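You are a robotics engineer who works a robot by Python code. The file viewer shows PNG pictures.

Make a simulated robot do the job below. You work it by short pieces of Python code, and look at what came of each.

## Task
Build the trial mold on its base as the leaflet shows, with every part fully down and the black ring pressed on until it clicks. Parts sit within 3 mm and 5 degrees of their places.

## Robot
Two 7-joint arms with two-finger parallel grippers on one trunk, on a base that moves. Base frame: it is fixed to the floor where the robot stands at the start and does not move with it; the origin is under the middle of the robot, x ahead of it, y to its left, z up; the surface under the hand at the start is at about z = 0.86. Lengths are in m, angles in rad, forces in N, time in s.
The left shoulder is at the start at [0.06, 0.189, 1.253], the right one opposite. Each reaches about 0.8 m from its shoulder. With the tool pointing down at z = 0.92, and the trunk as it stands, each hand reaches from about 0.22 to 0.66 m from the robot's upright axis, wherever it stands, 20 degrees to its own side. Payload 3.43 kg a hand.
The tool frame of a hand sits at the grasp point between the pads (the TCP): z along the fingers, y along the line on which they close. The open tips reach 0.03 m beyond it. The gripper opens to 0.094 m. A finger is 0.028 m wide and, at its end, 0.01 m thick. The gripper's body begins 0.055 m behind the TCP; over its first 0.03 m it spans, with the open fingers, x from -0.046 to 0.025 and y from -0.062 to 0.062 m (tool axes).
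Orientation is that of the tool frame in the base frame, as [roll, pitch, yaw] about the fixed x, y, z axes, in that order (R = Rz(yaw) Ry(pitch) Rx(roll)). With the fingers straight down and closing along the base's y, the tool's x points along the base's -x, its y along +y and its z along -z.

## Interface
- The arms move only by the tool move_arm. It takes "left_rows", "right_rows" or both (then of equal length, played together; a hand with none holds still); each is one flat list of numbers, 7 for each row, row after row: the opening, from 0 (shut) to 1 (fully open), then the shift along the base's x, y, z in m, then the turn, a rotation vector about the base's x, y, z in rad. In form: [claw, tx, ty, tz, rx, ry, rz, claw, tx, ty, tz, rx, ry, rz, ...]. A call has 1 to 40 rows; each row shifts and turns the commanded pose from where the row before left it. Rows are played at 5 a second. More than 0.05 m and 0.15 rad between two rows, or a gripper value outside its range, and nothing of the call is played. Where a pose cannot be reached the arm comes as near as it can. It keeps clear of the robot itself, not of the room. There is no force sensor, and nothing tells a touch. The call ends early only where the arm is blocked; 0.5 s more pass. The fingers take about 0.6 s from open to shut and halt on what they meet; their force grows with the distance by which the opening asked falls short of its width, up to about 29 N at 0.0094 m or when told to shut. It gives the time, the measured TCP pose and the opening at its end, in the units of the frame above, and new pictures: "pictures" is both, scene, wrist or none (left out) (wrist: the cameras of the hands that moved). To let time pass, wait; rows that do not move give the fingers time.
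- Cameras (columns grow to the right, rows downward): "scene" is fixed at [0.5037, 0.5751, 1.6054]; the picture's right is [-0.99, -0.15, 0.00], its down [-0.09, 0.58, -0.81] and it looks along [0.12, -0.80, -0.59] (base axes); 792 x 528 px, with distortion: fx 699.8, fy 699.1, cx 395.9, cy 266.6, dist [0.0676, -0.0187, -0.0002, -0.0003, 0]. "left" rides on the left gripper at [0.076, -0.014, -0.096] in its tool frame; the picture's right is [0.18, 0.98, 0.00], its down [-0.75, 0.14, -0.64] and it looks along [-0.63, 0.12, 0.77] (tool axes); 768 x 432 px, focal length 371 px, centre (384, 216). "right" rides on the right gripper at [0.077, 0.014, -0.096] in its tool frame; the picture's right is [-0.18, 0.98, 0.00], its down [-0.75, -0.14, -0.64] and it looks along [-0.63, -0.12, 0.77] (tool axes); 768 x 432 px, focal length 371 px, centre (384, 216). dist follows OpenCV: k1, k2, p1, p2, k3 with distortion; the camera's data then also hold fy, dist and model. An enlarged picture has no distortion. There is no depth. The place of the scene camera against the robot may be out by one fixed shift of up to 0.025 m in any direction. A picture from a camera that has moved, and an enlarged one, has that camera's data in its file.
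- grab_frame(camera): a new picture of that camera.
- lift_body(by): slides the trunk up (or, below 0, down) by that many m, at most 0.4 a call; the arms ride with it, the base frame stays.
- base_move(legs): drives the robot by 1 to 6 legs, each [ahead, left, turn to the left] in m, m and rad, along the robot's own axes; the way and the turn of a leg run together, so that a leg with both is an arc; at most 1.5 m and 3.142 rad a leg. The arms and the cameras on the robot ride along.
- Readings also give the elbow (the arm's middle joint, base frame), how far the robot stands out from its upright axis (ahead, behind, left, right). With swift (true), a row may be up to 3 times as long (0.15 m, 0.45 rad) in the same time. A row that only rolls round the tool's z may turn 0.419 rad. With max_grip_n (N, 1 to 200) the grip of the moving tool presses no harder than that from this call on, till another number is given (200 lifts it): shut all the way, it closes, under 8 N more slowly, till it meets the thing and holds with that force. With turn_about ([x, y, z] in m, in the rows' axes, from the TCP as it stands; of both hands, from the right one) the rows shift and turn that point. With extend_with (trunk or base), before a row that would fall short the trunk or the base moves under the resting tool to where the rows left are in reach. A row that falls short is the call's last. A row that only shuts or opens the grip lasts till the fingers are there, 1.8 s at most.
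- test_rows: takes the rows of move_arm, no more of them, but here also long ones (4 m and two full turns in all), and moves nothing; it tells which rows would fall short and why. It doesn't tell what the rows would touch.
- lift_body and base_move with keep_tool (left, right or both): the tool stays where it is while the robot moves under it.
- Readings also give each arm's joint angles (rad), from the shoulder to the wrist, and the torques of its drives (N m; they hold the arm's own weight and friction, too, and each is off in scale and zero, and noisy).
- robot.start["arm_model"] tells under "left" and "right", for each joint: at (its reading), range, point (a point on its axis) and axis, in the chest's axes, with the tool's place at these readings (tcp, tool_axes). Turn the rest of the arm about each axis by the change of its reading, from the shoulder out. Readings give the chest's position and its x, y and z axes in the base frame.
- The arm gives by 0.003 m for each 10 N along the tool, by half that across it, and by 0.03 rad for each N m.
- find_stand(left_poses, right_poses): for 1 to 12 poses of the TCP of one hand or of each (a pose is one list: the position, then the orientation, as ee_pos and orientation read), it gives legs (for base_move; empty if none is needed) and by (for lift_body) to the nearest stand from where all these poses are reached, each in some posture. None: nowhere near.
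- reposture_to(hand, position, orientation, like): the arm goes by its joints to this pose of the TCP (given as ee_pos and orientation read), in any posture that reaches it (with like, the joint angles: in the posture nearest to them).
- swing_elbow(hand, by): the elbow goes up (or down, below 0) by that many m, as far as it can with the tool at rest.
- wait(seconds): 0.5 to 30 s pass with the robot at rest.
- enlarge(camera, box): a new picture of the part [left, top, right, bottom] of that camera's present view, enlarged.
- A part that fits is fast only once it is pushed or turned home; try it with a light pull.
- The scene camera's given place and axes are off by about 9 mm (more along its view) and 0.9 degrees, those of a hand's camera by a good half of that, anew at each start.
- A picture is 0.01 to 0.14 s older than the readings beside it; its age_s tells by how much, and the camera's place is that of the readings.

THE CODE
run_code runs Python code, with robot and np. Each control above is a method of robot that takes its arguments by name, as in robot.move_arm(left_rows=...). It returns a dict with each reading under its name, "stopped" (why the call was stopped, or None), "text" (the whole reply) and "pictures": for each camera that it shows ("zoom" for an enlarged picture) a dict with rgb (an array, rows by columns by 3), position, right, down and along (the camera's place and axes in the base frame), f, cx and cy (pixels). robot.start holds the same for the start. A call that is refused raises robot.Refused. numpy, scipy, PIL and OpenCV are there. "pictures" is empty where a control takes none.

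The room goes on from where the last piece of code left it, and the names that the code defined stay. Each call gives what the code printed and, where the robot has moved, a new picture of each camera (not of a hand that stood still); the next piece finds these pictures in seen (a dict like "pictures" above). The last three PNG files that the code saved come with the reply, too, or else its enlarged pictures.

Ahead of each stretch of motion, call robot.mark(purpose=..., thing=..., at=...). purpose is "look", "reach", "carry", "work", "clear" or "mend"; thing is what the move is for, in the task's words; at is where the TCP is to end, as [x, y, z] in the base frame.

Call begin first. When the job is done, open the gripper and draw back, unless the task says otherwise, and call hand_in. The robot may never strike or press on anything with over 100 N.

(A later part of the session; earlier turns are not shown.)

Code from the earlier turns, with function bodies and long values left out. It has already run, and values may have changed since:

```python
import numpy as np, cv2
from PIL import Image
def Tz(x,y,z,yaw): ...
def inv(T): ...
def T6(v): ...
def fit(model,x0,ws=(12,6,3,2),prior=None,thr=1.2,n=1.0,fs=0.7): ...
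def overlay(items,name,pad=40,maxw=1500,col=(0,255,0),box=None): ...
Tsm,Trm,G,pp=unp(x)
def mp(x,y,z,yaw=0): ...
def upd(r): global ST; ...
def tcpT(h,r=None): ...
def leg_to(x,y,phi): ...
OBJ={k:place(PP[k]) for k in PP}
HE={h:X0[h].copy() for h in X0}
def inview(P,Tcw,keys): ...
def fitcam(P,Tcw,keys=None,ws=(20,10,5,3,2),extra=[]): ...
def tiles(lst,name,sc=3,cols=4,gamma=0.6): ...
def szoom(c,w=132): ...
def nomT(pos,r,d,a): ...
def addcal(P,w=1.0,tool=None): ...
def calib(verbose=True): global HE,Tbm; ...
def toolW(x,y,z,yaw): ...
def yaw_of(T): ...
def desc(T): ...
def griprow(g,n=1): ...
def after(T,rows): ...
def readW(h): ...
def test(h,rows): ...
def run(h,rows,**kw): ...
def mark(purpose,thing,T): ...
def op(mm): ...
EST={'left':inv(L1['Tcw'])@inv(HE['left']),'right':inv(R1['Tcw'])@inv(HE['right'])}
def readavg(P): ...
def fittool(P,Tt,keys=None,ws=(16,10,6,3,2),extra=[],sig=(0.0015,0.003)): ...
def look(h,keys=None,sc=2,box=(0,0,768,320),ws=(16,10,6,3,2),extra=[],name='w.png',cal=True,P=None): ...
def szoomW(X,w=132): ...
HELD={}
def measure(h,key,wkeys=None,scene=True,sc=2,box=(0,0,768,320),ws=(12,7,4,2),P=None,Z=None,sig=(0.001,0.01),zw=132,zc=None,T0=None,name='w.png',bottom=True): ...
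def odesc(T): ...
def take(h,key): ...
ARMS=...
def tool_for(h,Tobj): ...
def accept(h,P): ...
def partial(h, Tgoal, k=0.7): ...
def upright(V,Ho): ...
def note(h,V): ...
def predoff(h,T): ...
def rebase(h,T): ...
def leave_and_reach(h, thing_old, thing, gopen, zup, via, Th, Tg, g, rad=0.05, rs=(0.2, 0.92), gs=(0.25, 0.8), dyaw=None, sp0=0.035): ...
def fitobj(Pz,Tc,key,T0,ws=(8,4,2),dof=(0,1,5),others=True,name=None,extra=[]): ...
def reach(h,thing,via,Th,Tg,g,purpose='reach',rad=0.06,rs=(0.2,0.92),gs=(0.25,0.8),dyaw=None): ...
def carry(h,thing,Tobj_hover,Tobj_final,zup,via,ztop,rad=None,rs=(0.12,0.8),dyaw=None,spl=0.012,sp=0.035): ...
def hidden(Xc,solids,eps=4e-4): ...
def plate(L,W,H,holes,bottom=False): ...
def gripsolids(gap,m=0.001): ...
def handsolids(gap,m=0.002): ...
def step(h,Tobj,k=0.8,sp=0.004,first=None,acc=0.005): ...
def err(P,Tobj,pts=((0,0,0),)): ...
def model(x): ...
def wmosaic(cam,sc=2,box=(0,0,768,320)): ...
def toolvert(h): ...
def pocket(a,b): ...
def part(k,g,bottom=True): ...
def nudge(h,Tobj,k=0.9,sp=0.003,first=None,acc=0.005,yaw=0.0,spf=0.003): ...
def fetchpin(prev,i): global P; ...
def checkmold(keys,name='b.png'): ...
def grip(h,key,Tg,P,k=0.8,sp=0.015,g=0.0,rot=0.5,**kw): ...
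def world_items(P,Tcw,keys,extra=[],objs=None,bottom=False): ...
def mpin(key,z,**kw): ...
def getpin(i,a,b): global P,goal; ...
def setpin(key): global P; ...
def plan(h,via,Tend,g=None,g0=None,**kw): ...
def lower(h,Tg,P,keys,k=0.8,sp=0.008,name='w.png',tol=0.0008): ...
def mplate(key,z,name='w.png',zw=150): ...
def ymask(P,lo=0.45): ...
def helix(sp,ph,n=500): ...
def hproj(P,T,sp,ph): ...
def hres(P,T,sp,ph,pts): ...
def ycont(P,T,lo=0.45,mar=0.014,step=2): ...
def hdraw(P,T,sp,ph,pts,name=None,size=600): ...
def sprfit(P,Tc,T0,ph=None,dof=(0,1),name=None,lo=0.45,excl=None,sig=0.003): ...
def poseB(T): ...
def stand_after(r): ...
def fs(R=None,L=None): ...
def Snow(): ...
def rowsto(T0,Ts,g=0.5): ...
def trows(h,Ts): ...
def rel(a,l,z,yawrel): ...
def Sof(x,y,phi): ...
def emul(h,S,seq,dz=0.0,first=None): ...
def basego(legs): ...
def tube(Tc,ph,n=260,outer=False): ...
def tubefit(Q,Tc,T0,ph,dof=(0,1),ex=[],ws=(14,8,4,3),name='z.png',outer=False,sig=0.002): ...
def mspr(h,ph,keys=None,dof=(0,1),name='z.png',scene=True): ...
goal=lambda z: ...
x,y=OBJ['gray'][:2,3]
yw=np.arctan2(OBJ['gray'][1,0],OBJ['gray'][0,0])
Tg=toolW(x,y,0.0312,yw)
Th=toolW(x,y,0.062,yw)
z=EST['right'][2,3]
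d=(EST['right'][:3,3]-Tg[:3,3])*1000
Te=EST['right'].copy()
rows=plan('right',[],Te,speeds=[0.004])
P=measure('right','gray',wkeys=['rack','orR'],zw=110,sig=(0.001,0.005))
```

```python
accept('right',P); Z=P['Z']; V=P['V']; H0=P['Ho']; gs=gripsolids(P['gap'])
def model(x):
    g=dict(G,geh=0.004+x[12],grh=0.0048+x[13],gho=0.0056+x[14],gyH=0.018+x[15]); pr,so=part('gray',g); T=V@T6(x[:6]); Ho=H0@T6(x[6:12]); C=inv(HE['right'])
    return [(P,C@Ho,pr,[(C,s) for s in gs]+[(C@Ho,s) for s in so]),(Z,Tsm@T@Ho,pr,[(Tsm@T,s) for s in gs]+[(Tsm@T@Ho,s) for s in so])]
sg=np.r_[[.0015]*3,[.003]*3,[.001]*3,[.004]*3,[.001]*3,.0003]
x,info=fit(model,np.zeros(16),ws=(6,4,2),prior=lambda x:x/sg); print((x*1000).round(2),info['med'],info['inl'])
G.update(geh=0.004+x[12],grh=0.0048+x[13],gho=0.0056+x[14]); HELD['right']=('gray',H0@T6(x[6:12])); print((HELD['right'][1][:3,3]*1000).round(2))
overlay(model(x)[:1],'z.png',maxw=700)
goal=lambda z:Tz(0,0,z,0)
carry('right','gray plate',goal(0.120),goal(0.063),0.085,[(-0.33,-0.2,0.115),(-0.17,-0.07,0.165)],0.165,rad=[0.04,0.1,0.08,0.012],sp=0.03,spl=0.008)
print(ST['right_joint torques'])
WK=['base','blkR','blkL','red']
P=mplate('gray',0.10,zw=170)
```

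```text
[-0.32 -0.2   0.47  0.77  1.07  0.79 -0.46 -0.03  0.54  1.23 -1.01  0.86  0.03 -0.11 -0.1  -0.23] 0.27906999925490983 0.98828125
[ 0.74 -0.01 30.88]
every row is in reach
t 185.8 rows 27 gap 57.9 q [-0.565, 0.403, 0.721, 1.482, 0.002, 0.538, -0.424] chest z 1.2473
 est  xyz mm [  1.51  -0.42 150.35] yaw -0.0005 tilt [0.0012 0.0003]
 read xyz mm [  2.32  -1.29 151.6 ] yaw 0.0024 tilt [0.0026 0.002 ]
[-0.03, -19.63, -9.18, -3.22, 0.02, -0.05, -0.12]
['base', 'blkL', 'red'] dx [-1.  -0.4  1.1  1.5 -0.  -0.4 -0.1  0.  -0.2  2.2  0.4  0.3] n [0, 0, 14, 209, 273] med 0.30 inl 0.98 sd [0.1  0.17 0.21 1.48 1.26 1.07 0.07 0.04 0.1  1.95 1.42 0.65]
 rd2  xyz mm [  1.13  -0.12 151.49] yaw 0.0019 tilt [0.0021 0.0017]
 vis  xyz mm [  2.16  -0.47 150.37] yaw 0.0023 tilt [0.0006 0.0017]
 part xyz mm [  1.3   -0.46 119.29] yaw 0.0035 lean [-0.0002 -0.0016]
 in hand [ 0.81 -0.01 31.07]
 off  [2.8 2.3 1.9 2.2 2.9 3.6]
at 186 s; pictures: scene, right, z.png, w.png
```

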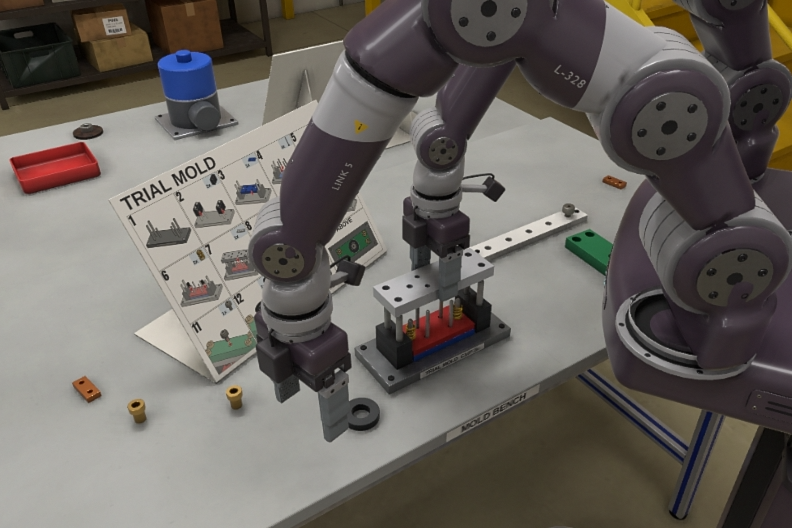

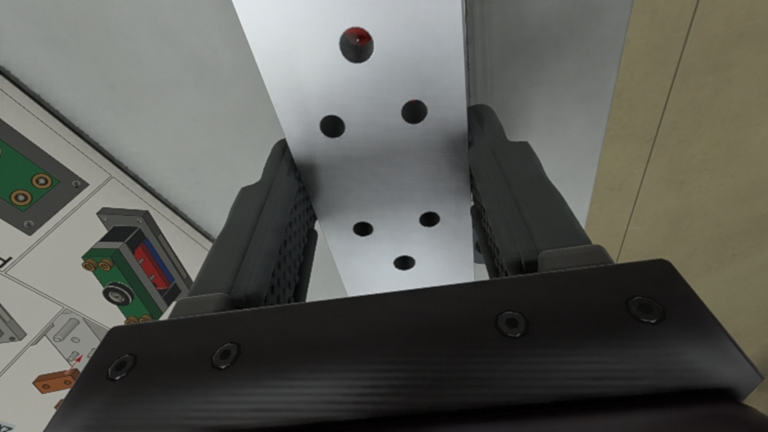

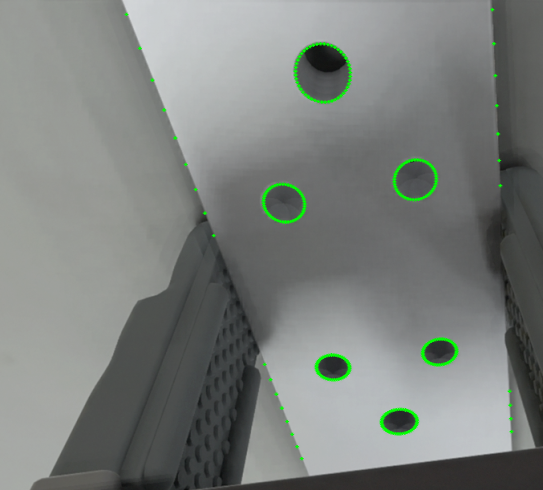

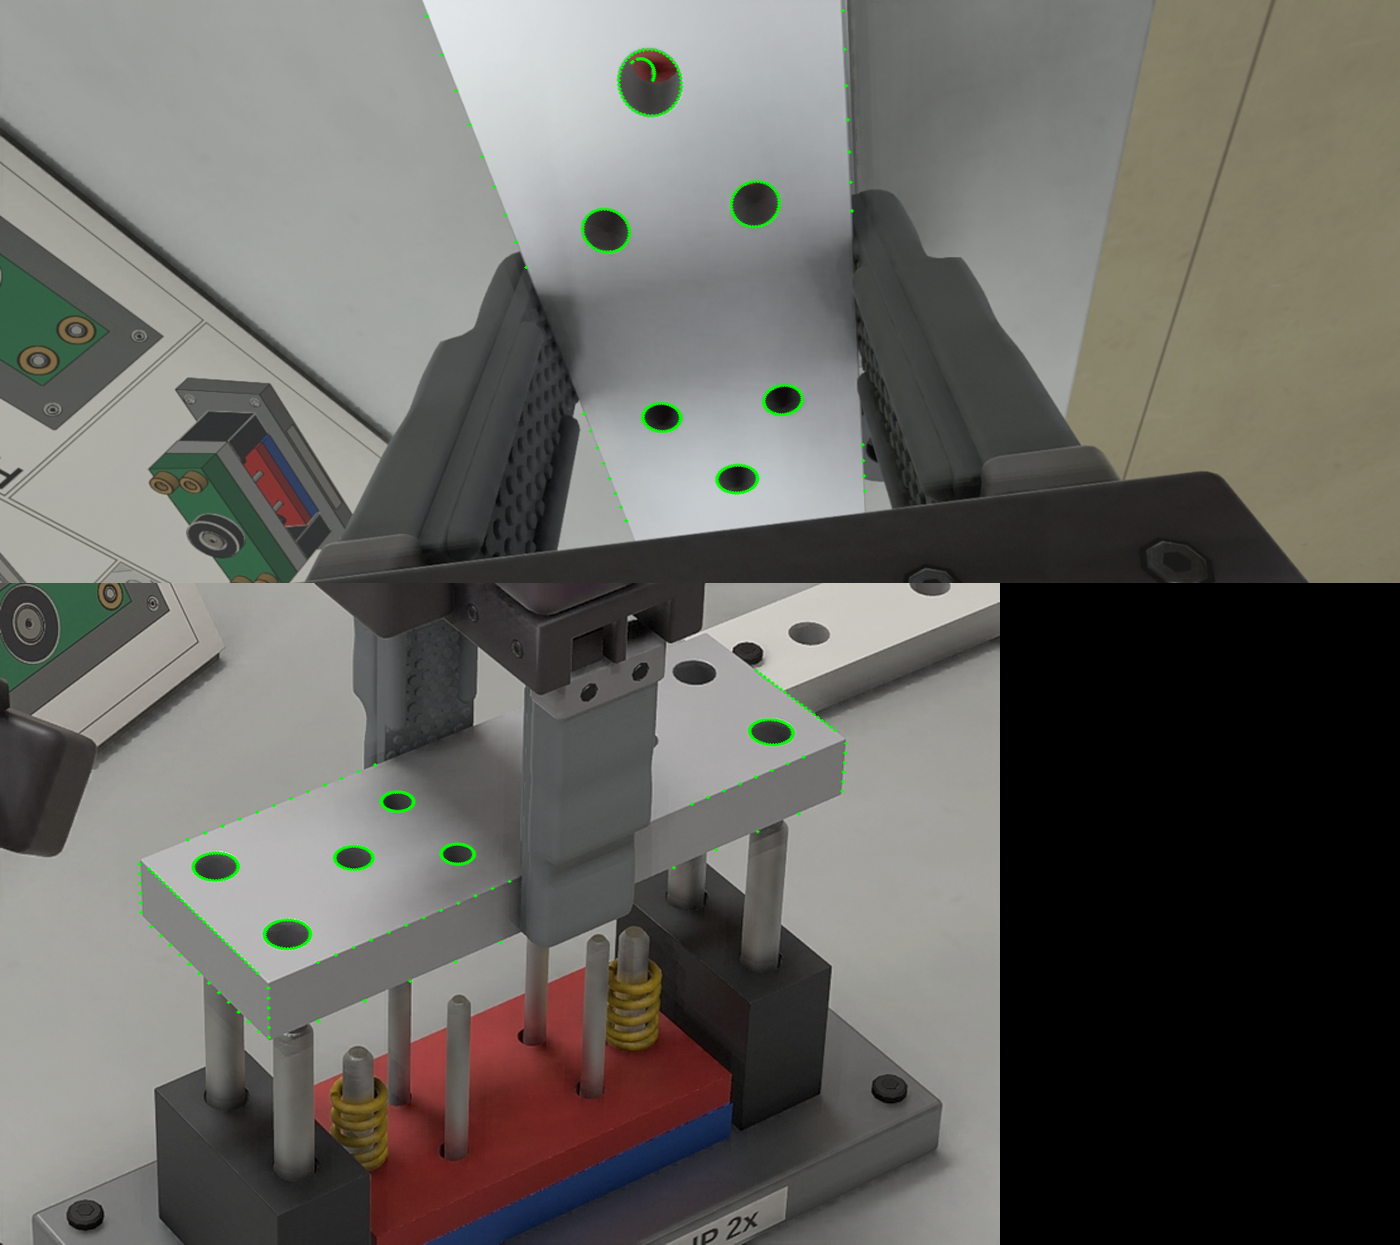

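```python
def chkbase(Z,extra):
    so=[(Tsm@OBJ[k],s) for k in OBJ if k!='base' for s in part(k,G)[1]]+extra
    return fitobj(Z,Tsm,'base',OBJ['base'],ws=(4,2),dof=(0,1),extra=extra)
T=P['V']@P['Ho']; ex=[(Tsm@T,s) for s in part('gray',G)[1]]+[(Tsm@P['V'],s) for s in gripsolids(P['gap'])]
chkbase(P['Z'],ex)
P=measure('right','gray',wkeys=[],P=P,Z=P['Z'],sig=(0.0005,0.004),name='b.png'); accept('right',P)
```

```text
base xyz mm [0.35 0.34 0.  ] yaw 0.0000 lean [0. 0.] n 193 med 0.31 inl 0.93 sd [0.05 0.06]
[] dx [-0.7 -0.8  1.5  0.7  1.5  0.7  0.  -0.  -0.  -0.1 -0.7  0. ] n [209, 273] med 0.30 inl 0.99 sd [0.39 0.56 0.53 2.27 1.77 1.45 0.08 0.04 0.1  2.15 1.54 0.65]
 rd2  xyz mm [  1.13  -0.12 151.49] yaw 0.0019 tilt [0.0021 0.0017]
 vis  xyz mm [  1.83  -0.9  150.  ] yaw 0.0012 tilt [0.0014 0.0033]
 part xyz mm [  0.96  -0.87 118.89] yaw 0.0025 lean [ 0.0006 -0.0023]
 in hand [ 0.77 -0.02 31.11]
at 186 s; pictures: b.png
```

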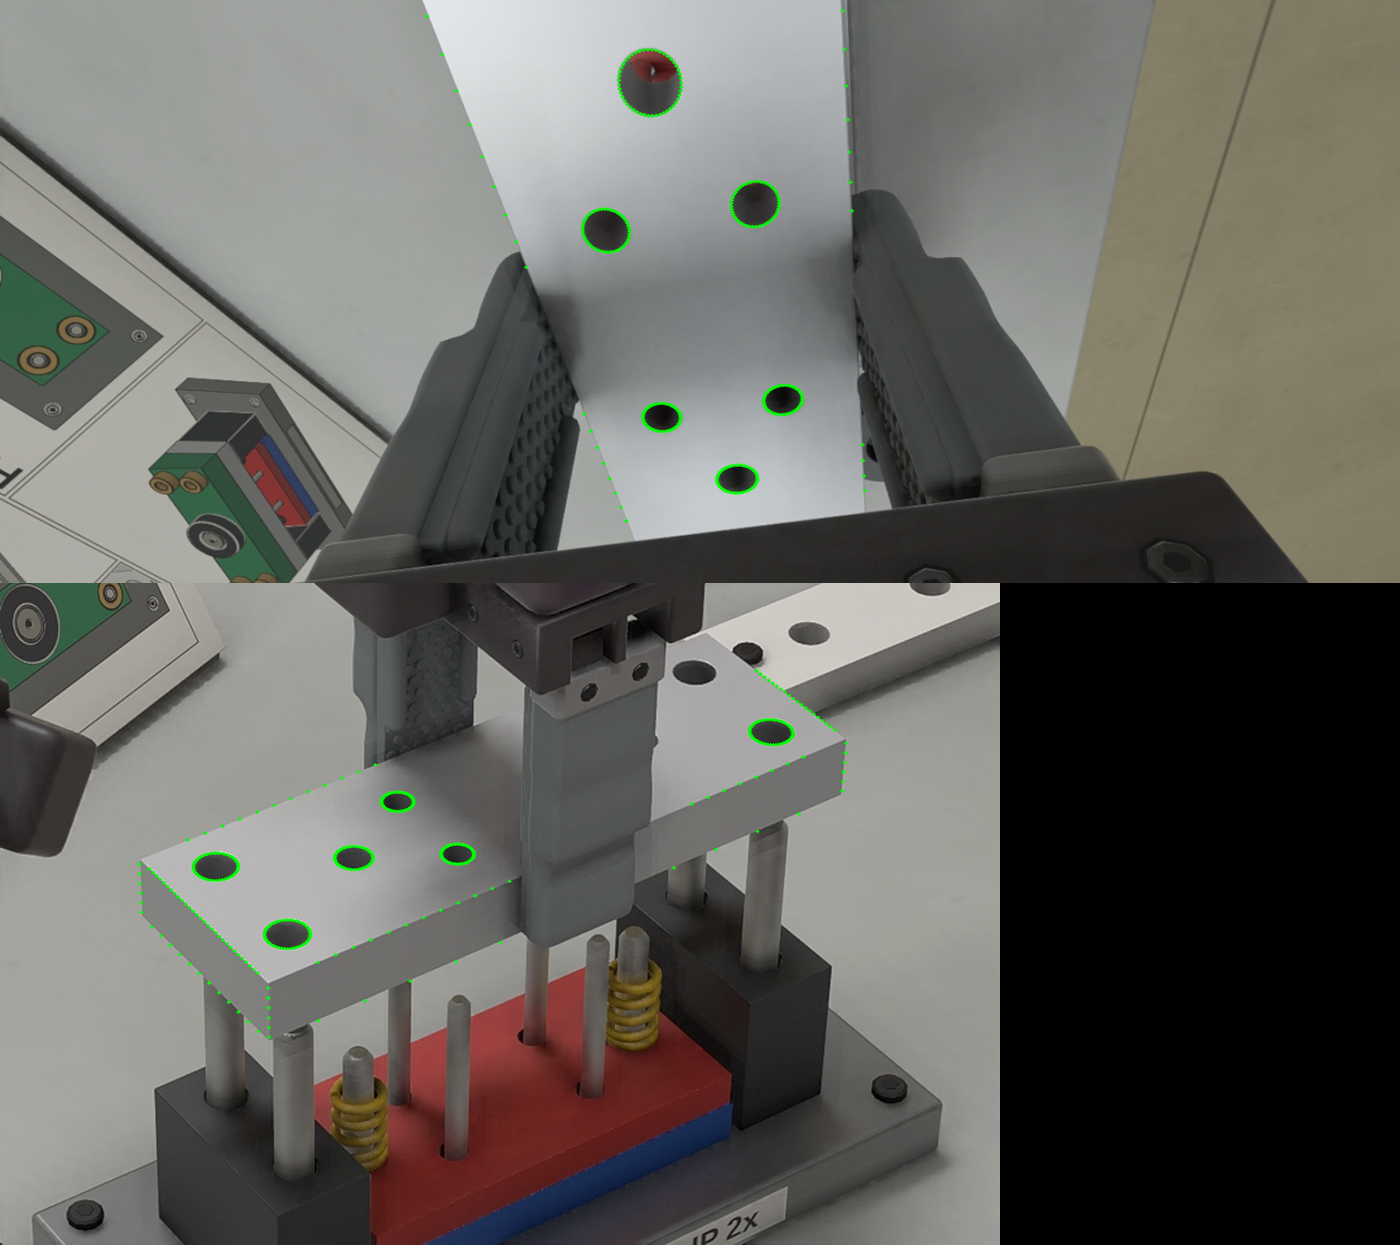

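```python
def measure(h,key,wkeys=None,scene=True,sc=2,box=(0,0,768,320),ws=(12,7,4,2),P=None,Z=None,sig=(0.001,0.01),zw=132,zc=None,T0=None,name='w.png',bottom=True,skeys=('base',)):
    P=P or wmosaic(h,sc,box); Tt=readavg(P) if T0 is None else T0; H0=HELD[h][1]
    if scene and Z is None: Z=szoomW((Tt@H0)[:3,3] if zc is None else zc,zw)
    wk=inview(P,inv(Tt@HE[h]),wkeys if wkeys is not None else list(OBJ)) if wkeys!=[] else []; pr,so=part(key,G,bottom); gs=gripsolids(P['gap'])
    near=[k for k in OBJ if np.hypot(*(OBJ[k][:2,3]-(Tt@H0)[:2,3]))<0.17]; sk=[k for k in skeys if k in near] if scene else []
    def model(x):
        T=Tt@T6(x[:6]); Ho=H0@T6(x[6:12]); C=inv(HE[h]); Ts=T6(np.r_[x[12:14],0,0,0,0])@Tsm
        ex=[(C,s) for s in gs]+[(C@Ho,s) for s in so]; oth=[(C@inv(T)@OBJ[k],s) for k in near if k not in wk for s in part(k,G)[1]]
        it=(world_items(P,C@inv(T),wk,ex+oth,bottom=True) if wk else [])+[(P,C@Ho,pr,ex+oth)]
        if scene:
            ex=[(Ts@T,s) for s in gs+ARMS]+[(Ts@T@Ho,s) for s in so]+[(Ts@OBJ[k],s) for k in near for s in part(k,G)[1]]
            it+=[(Z,Ts@OBJ[k],part(k,G)[0],ex) for k in sk]+[(Z,Ts@T@Ho,pr,ex)]
        return it
    sg=np.r_[[.0015]*3,[.003]*3,[sig[0]]*3,[sig[1]]*3,[.0003]*2]
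    x,info=fit(model,np.zeros(14),ws=ws[:-2],prior=lambda x:x/sg*4)
    x,info=fit(model,x,ws=ws[-2:],prior=lambda x:x/sg*1.0)
    it=model(x); print(wk,'dx',(x*1000).round(1),'n',[int(o[2].sum()) for o in info['obs']],'med %.2f inl %.2f'%(info['med'],info['inl']),'sd',(info['sd']*1000).round(2)[:12])
    a=overlay([i for i in it if i[0] is P],None,box=(0,0,P['rgb'].shape[1],P['rgb'].shape[0]),maxw=1400)
    if scene:
        b=overlay([i for i in it if i[0] is Z],None,box=(0,0,Z['rgb'].shape[1],Z['rgb'].shape[0]),maxw=1000)
        b=np.pad(b,((0,0),(0,max(0,a.shape[1]-b.shape[1])),(0,0))); a=np.pad(a,((0,0),(0,b.shape[1]-a.shape[1]),(0,0))); a=np.vstack([a,b])
    Image.fromarray(a).save(name)
    V=Tt@T6(x[:6]); Ho=H0@T6(x[6:12]); P['V']=V; P['Tcw']=inv(V@HE[h]); P['Z']=Z; P['Ho']=Ho
    print(' rd2 ',desc(readavg(P))); print(' vis ',desc(V)); print(' part',odesc(V@Ho)); print(' in hand',(Ho[:3,3]*1000).round(2))
    return P
P=measure('right','gray',wkeys=[],P=P,Z=P['Z'],sig=(0.0005,0.004),name='b.png'); accept('right',P)
assert err(P,goal(0.12),[(0.074,0,0),(-0.074,0,0)])<0.0022
nudge('right',goal(0.1115),k=0.8,first=0.003,sp=0.005)
WK=[]; P=mplate('gray',0.09,zw=160)
```

```text
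[] dx [-0.5 -0.9  1.2  0.6  1.7  0.7  0.  -0.  -0.  -0.  -0.2  0.  -0.1  0.3] n [209, 193, 273] med 0.29 inl 0.97 sd [0.39 0.56 0.54 2.27 1.77 1.45 0.08 0.04 0.1  2.15 1.54 0.65]
 rd2  xyz mm [  1.13  -0.12 151.49] yaw 0.0019 tilt [0.0021 0.0017]
 vis  xyz mm [  1.67  -0.99 150.27] yaw 0.0012 tilt [0.0015 0.0034]
 part xyz mm [  0.8   -0.96 119.15] yaw 0.0025 lean [ 0.0006 -0.0023]
 in hand [ 0.77 -0.02 31.12]
t 186.8 rows 3 gap 57.9 q [-0.567, 0.419, 0.728, 1.475, 0.002, 0.522, -0.422] chest z 1.2473
 est  xyz mm [  1.03  -0.22 142.62] yaw 0.0012 tilt [0.0015 0.0034]
 read xyz mm [  1.08  -0.73 144.6 ] yaw 0.0024 tilt [0.0026 0.002 ]
[] dx [-0.5 -0.9  0.6  0.8  2.1  0.4 -0.  -0.   0.  -0.2  0.3 -0.  -0.1  0.3] n [209, 137, 273] med 0.30 inl 0.98 sd [0.38 0.54 0.53 2.25 1.75 1.41 0.08 0.04 0.1  2.13 1.53 0.64]
 rd2  xyz mm [  0.79   0.13 143.81] yaw 0.0015 tilt [0.0023 0.0021]
 vis  xyz mm [  1.28  -0.73 143.21] yaw 0.0011 tilt [0.0015 0.0042]
 part xyz mm [  0.36  -0.7  112.12] yaw 0.0024 lean [ 0.0017 -0.0021]
 in hand [ 0.78 -0.02 31.1 ]
 off  [2.5 1.3 2.4 3.1 5.4 2.4]
at 187 s; pictures: scene, right, b.png, w.png
```

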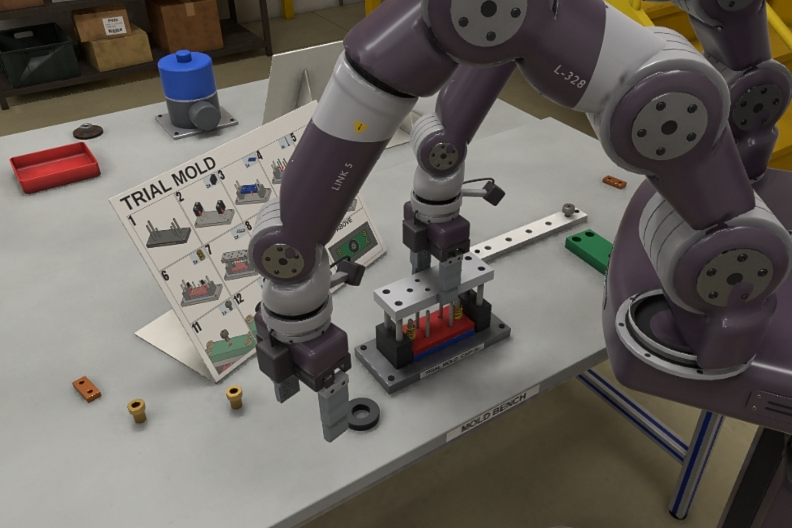

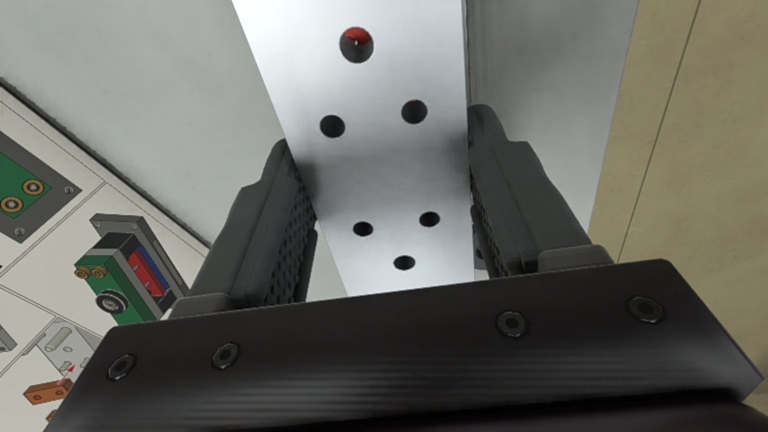

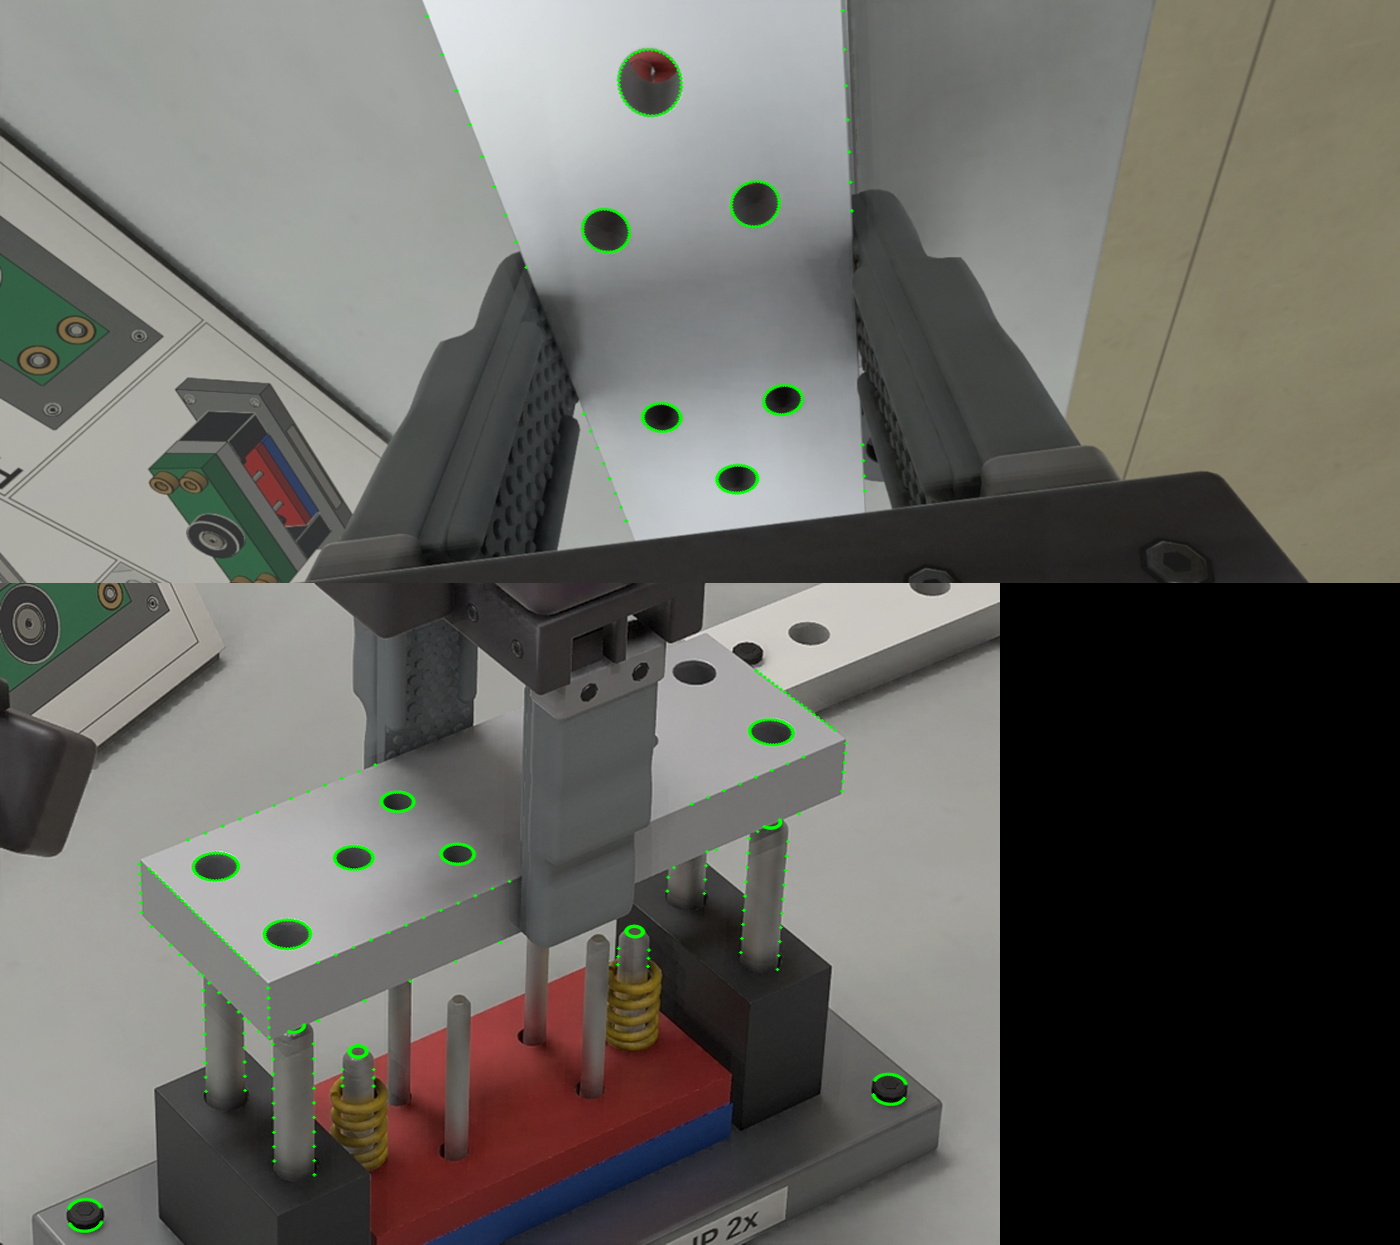

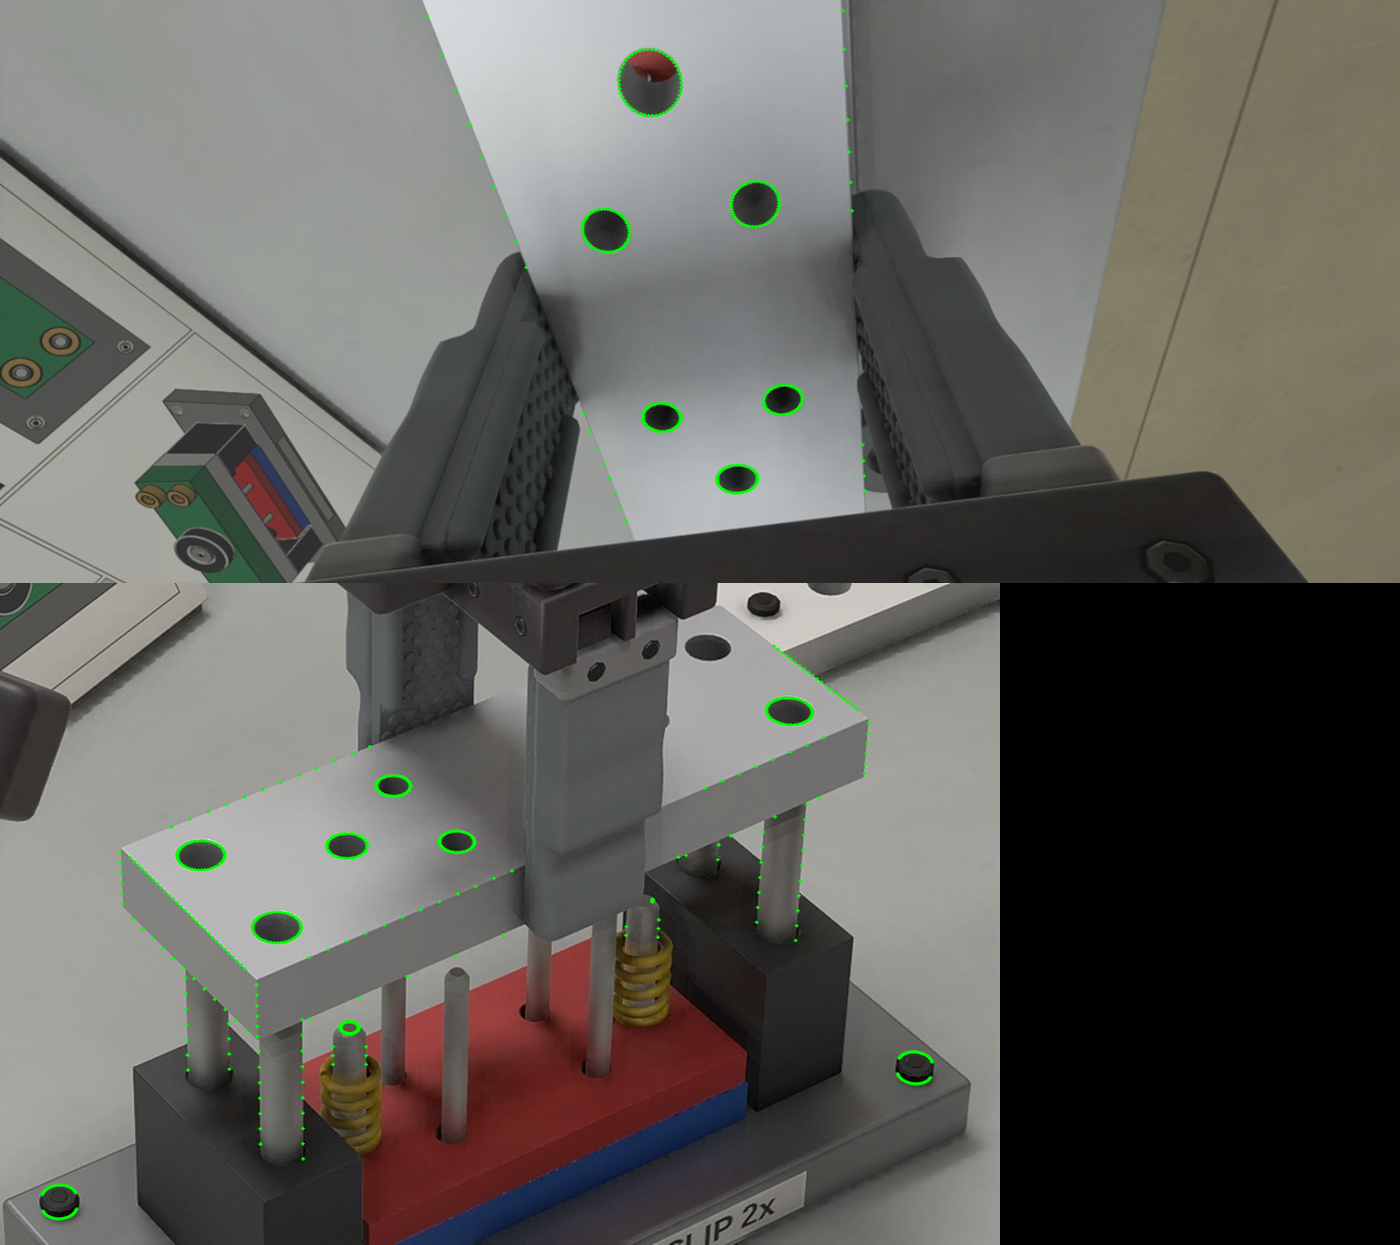

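```python
nudge('right',goal(0.1005),k=0.7,first=0.0015,sp=0.004,spf=0.002)
P=mplate('gray',0.08,zw=160); print(ST['right_joint torques'])
```

```text
t 188.0 rows 4 gap 57.9 q [-0.571, 0.443, 0.74, 1.464, -0.003, 0.494, -0.412] chest z 1.2485
 est  xyz mm [  1.02  -0.24 131.59] yaw 0.0011 tilt [0.0015 0.0042]
 read xyz mm [  1.55  -0.34 131.6 ] yaw -0.0006 tilt [-0.0006  0.002 ]
[] dx [ 0.3 -0.3  1.2  0.4  1.8  0.3  0.   0.  -0.   0.3 -0.3  0.  -0.1  0.2] n [209, 87, 273] med 0.31 inl 0.99 sd [0.38 0.54 0.54 2.27 1.77 1.42 0.08 0.04 0.1  2.14 1.53 0.64]
 rd2  xyz mm [  0.99   0.11 131.77] yaw -0.0006 tilt [0.     0.0021]
 vis  xyz mm [  0.73  -0.19 130.53] yaw -0.0009 tilt [-0.0004  0.0039]
 part xyz mm [-0.17 -0.22 99.43] yaw 0.0004 lean [ 0.0011 -0.0005]
 in hand [ 0.77 -0.02 31.1 ]
 off  [2.2 1.4 1.3 1.2 5.1 0.5]
[-1.67, -17.74, -8.59, -2.7, 0.06, 0.23, -0.19]
at 188 s; pictures: scene, right, w.png
```

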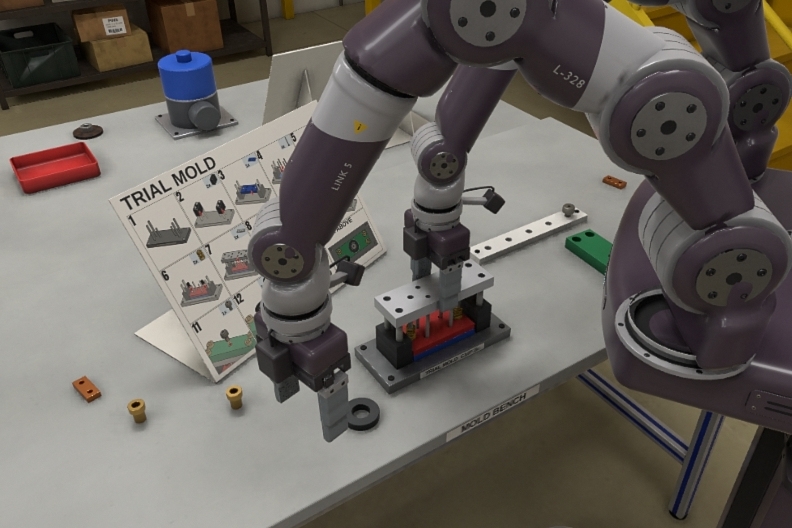

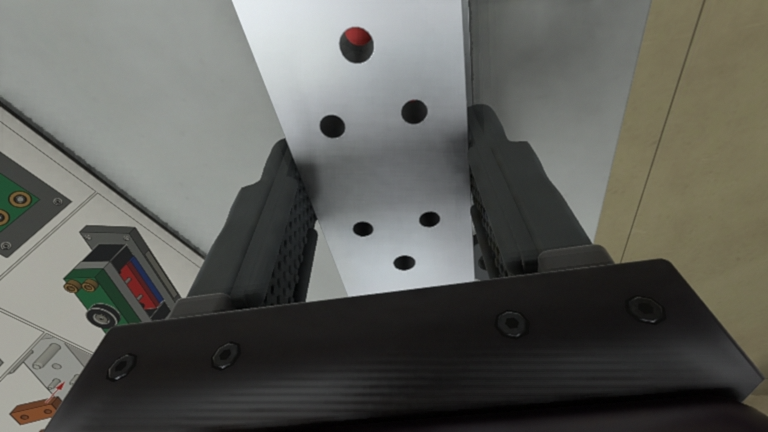

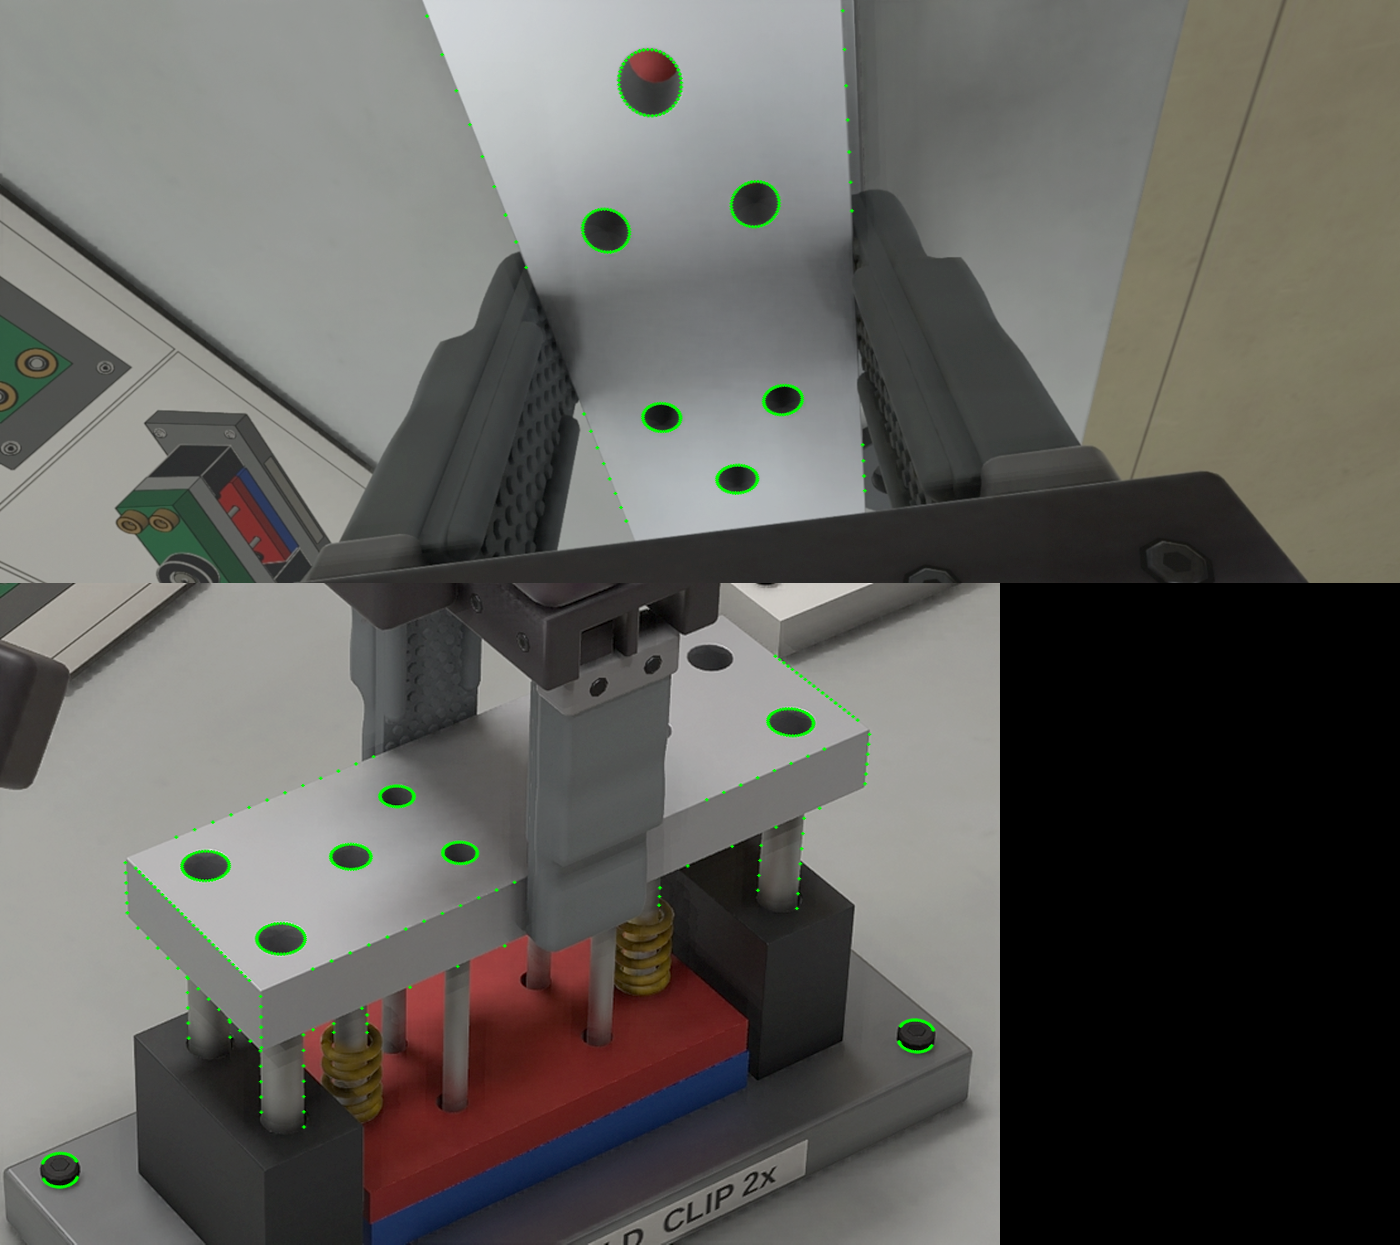

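```python
nudge('right',goal(0.083),k=0.3,sp=0.005)
P=mplate('gray',0.07,zw=160,name='b.png'); print(ST['right_joint torques']); T=P['V']@P['Ho']
if abs(T[2,3]-0.083)<0.0017 and abs(P['Ho'][2,3]-0.0311)<0.0005 and np.hypot(T[0,2],T[1,2])<0.008:
    nudge('right',goal(0.0626),k=0.3,sp=0.006)
    P=mplate('gray',0.06,zw=160); print(ST['right_joint torques'])
```

```text
t 189.1 rows 4 gap 57.9 q [-0.571, 0.487, 0.75, 1.44, -0.002, 0.464, -0.415] chest z 1.2481
 est  xyz mm [  0.78  -0.12 114.1 ] yaw -0.0009 tilt [-0.0004  0.0039]
 read xyz mm [  1.31   0.14 114.6 ] yaw -0.0006 tilt [-0.0006  0.002 ]
[] dx [ 0.4 -1.   1.5 -0.   1.1 -1.4  0.1  0.  -0.1  0.8 -0.9  0.1 -0.   0.1] n [209, 171, 243] med 0.40 inl 0.93 sd [0.4  0.56 0.57 2.32 1.8  1.49 0.07 0.04 0.1  2.17 1.53 0.65]
 rd2  xyz mm [  1.25   0.7  115.28] yaw -0.0013 tilt [-0.      0.0026]
 vis  xyz mm [  0.86  -0.31 113.76] yaw 0.0001 tilt [0.     0.0037]
 part xyz mm [ 0.02 -0.32 82.6 ] yaw 0.0015 lean [ 0.     -0.0018]
 in hand [ 0.72 -0.01 31.16]
 off  [2.3 1.2 1.  1.7 4.9 1.4]
[-1.58, -20.47, -8.92, -3.05, 0.04, -0.09, -0.1]
t 190.2 rows 4 gap 57.9 q [-0.571, 0.539, 0.764, 1.412, -0.002, 0.426, -0.414] chest z 1.2481
 est  xyz mm [ 0.85 -0.21 93.76] yaw 0.0001 tilt [0.     0.0037]
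 read xyz mm [ 0.94  0.33 95.6 ] yaw -0.0006 tilt [-0.0006  0.002 ]
[] dx [-0.2 -1.6  1.1  1.5  2.3 -1.1 -0.  -0.   0.  -0.  -0.  -0.5 -0.1  0.1] n [176, 188, 216] med 0.34 inl 0.94 sd [0.39 0.56 0.59 2.41 1.91 1.5  0.08 0.05 0.11 2.32 1.65 0.65]
 rd2  xyz mm [ 0.57  1.66 95.23] yaw -0.0008 tilt [0.0004 0.0018]
 vis  xyz mm [ 0.78  0.03 94.11] yaw 0.0004 tilt [-0.0011  0.0041]
 part xyz mm [-0.08 -0.03 62.98] yaw 0.0013 lean [ 0.0004 -0.0006]
 in hand [ 0.74 -0.03 31.14]
 off  [2.3 1.4 1.3 0.6 5.3 1.7]
[-1.61, -20.76, -8.71, -2.49, 0.0, 0.16, -0.17]
at 190 s; pictures: scene, right, b.png, w.png
```

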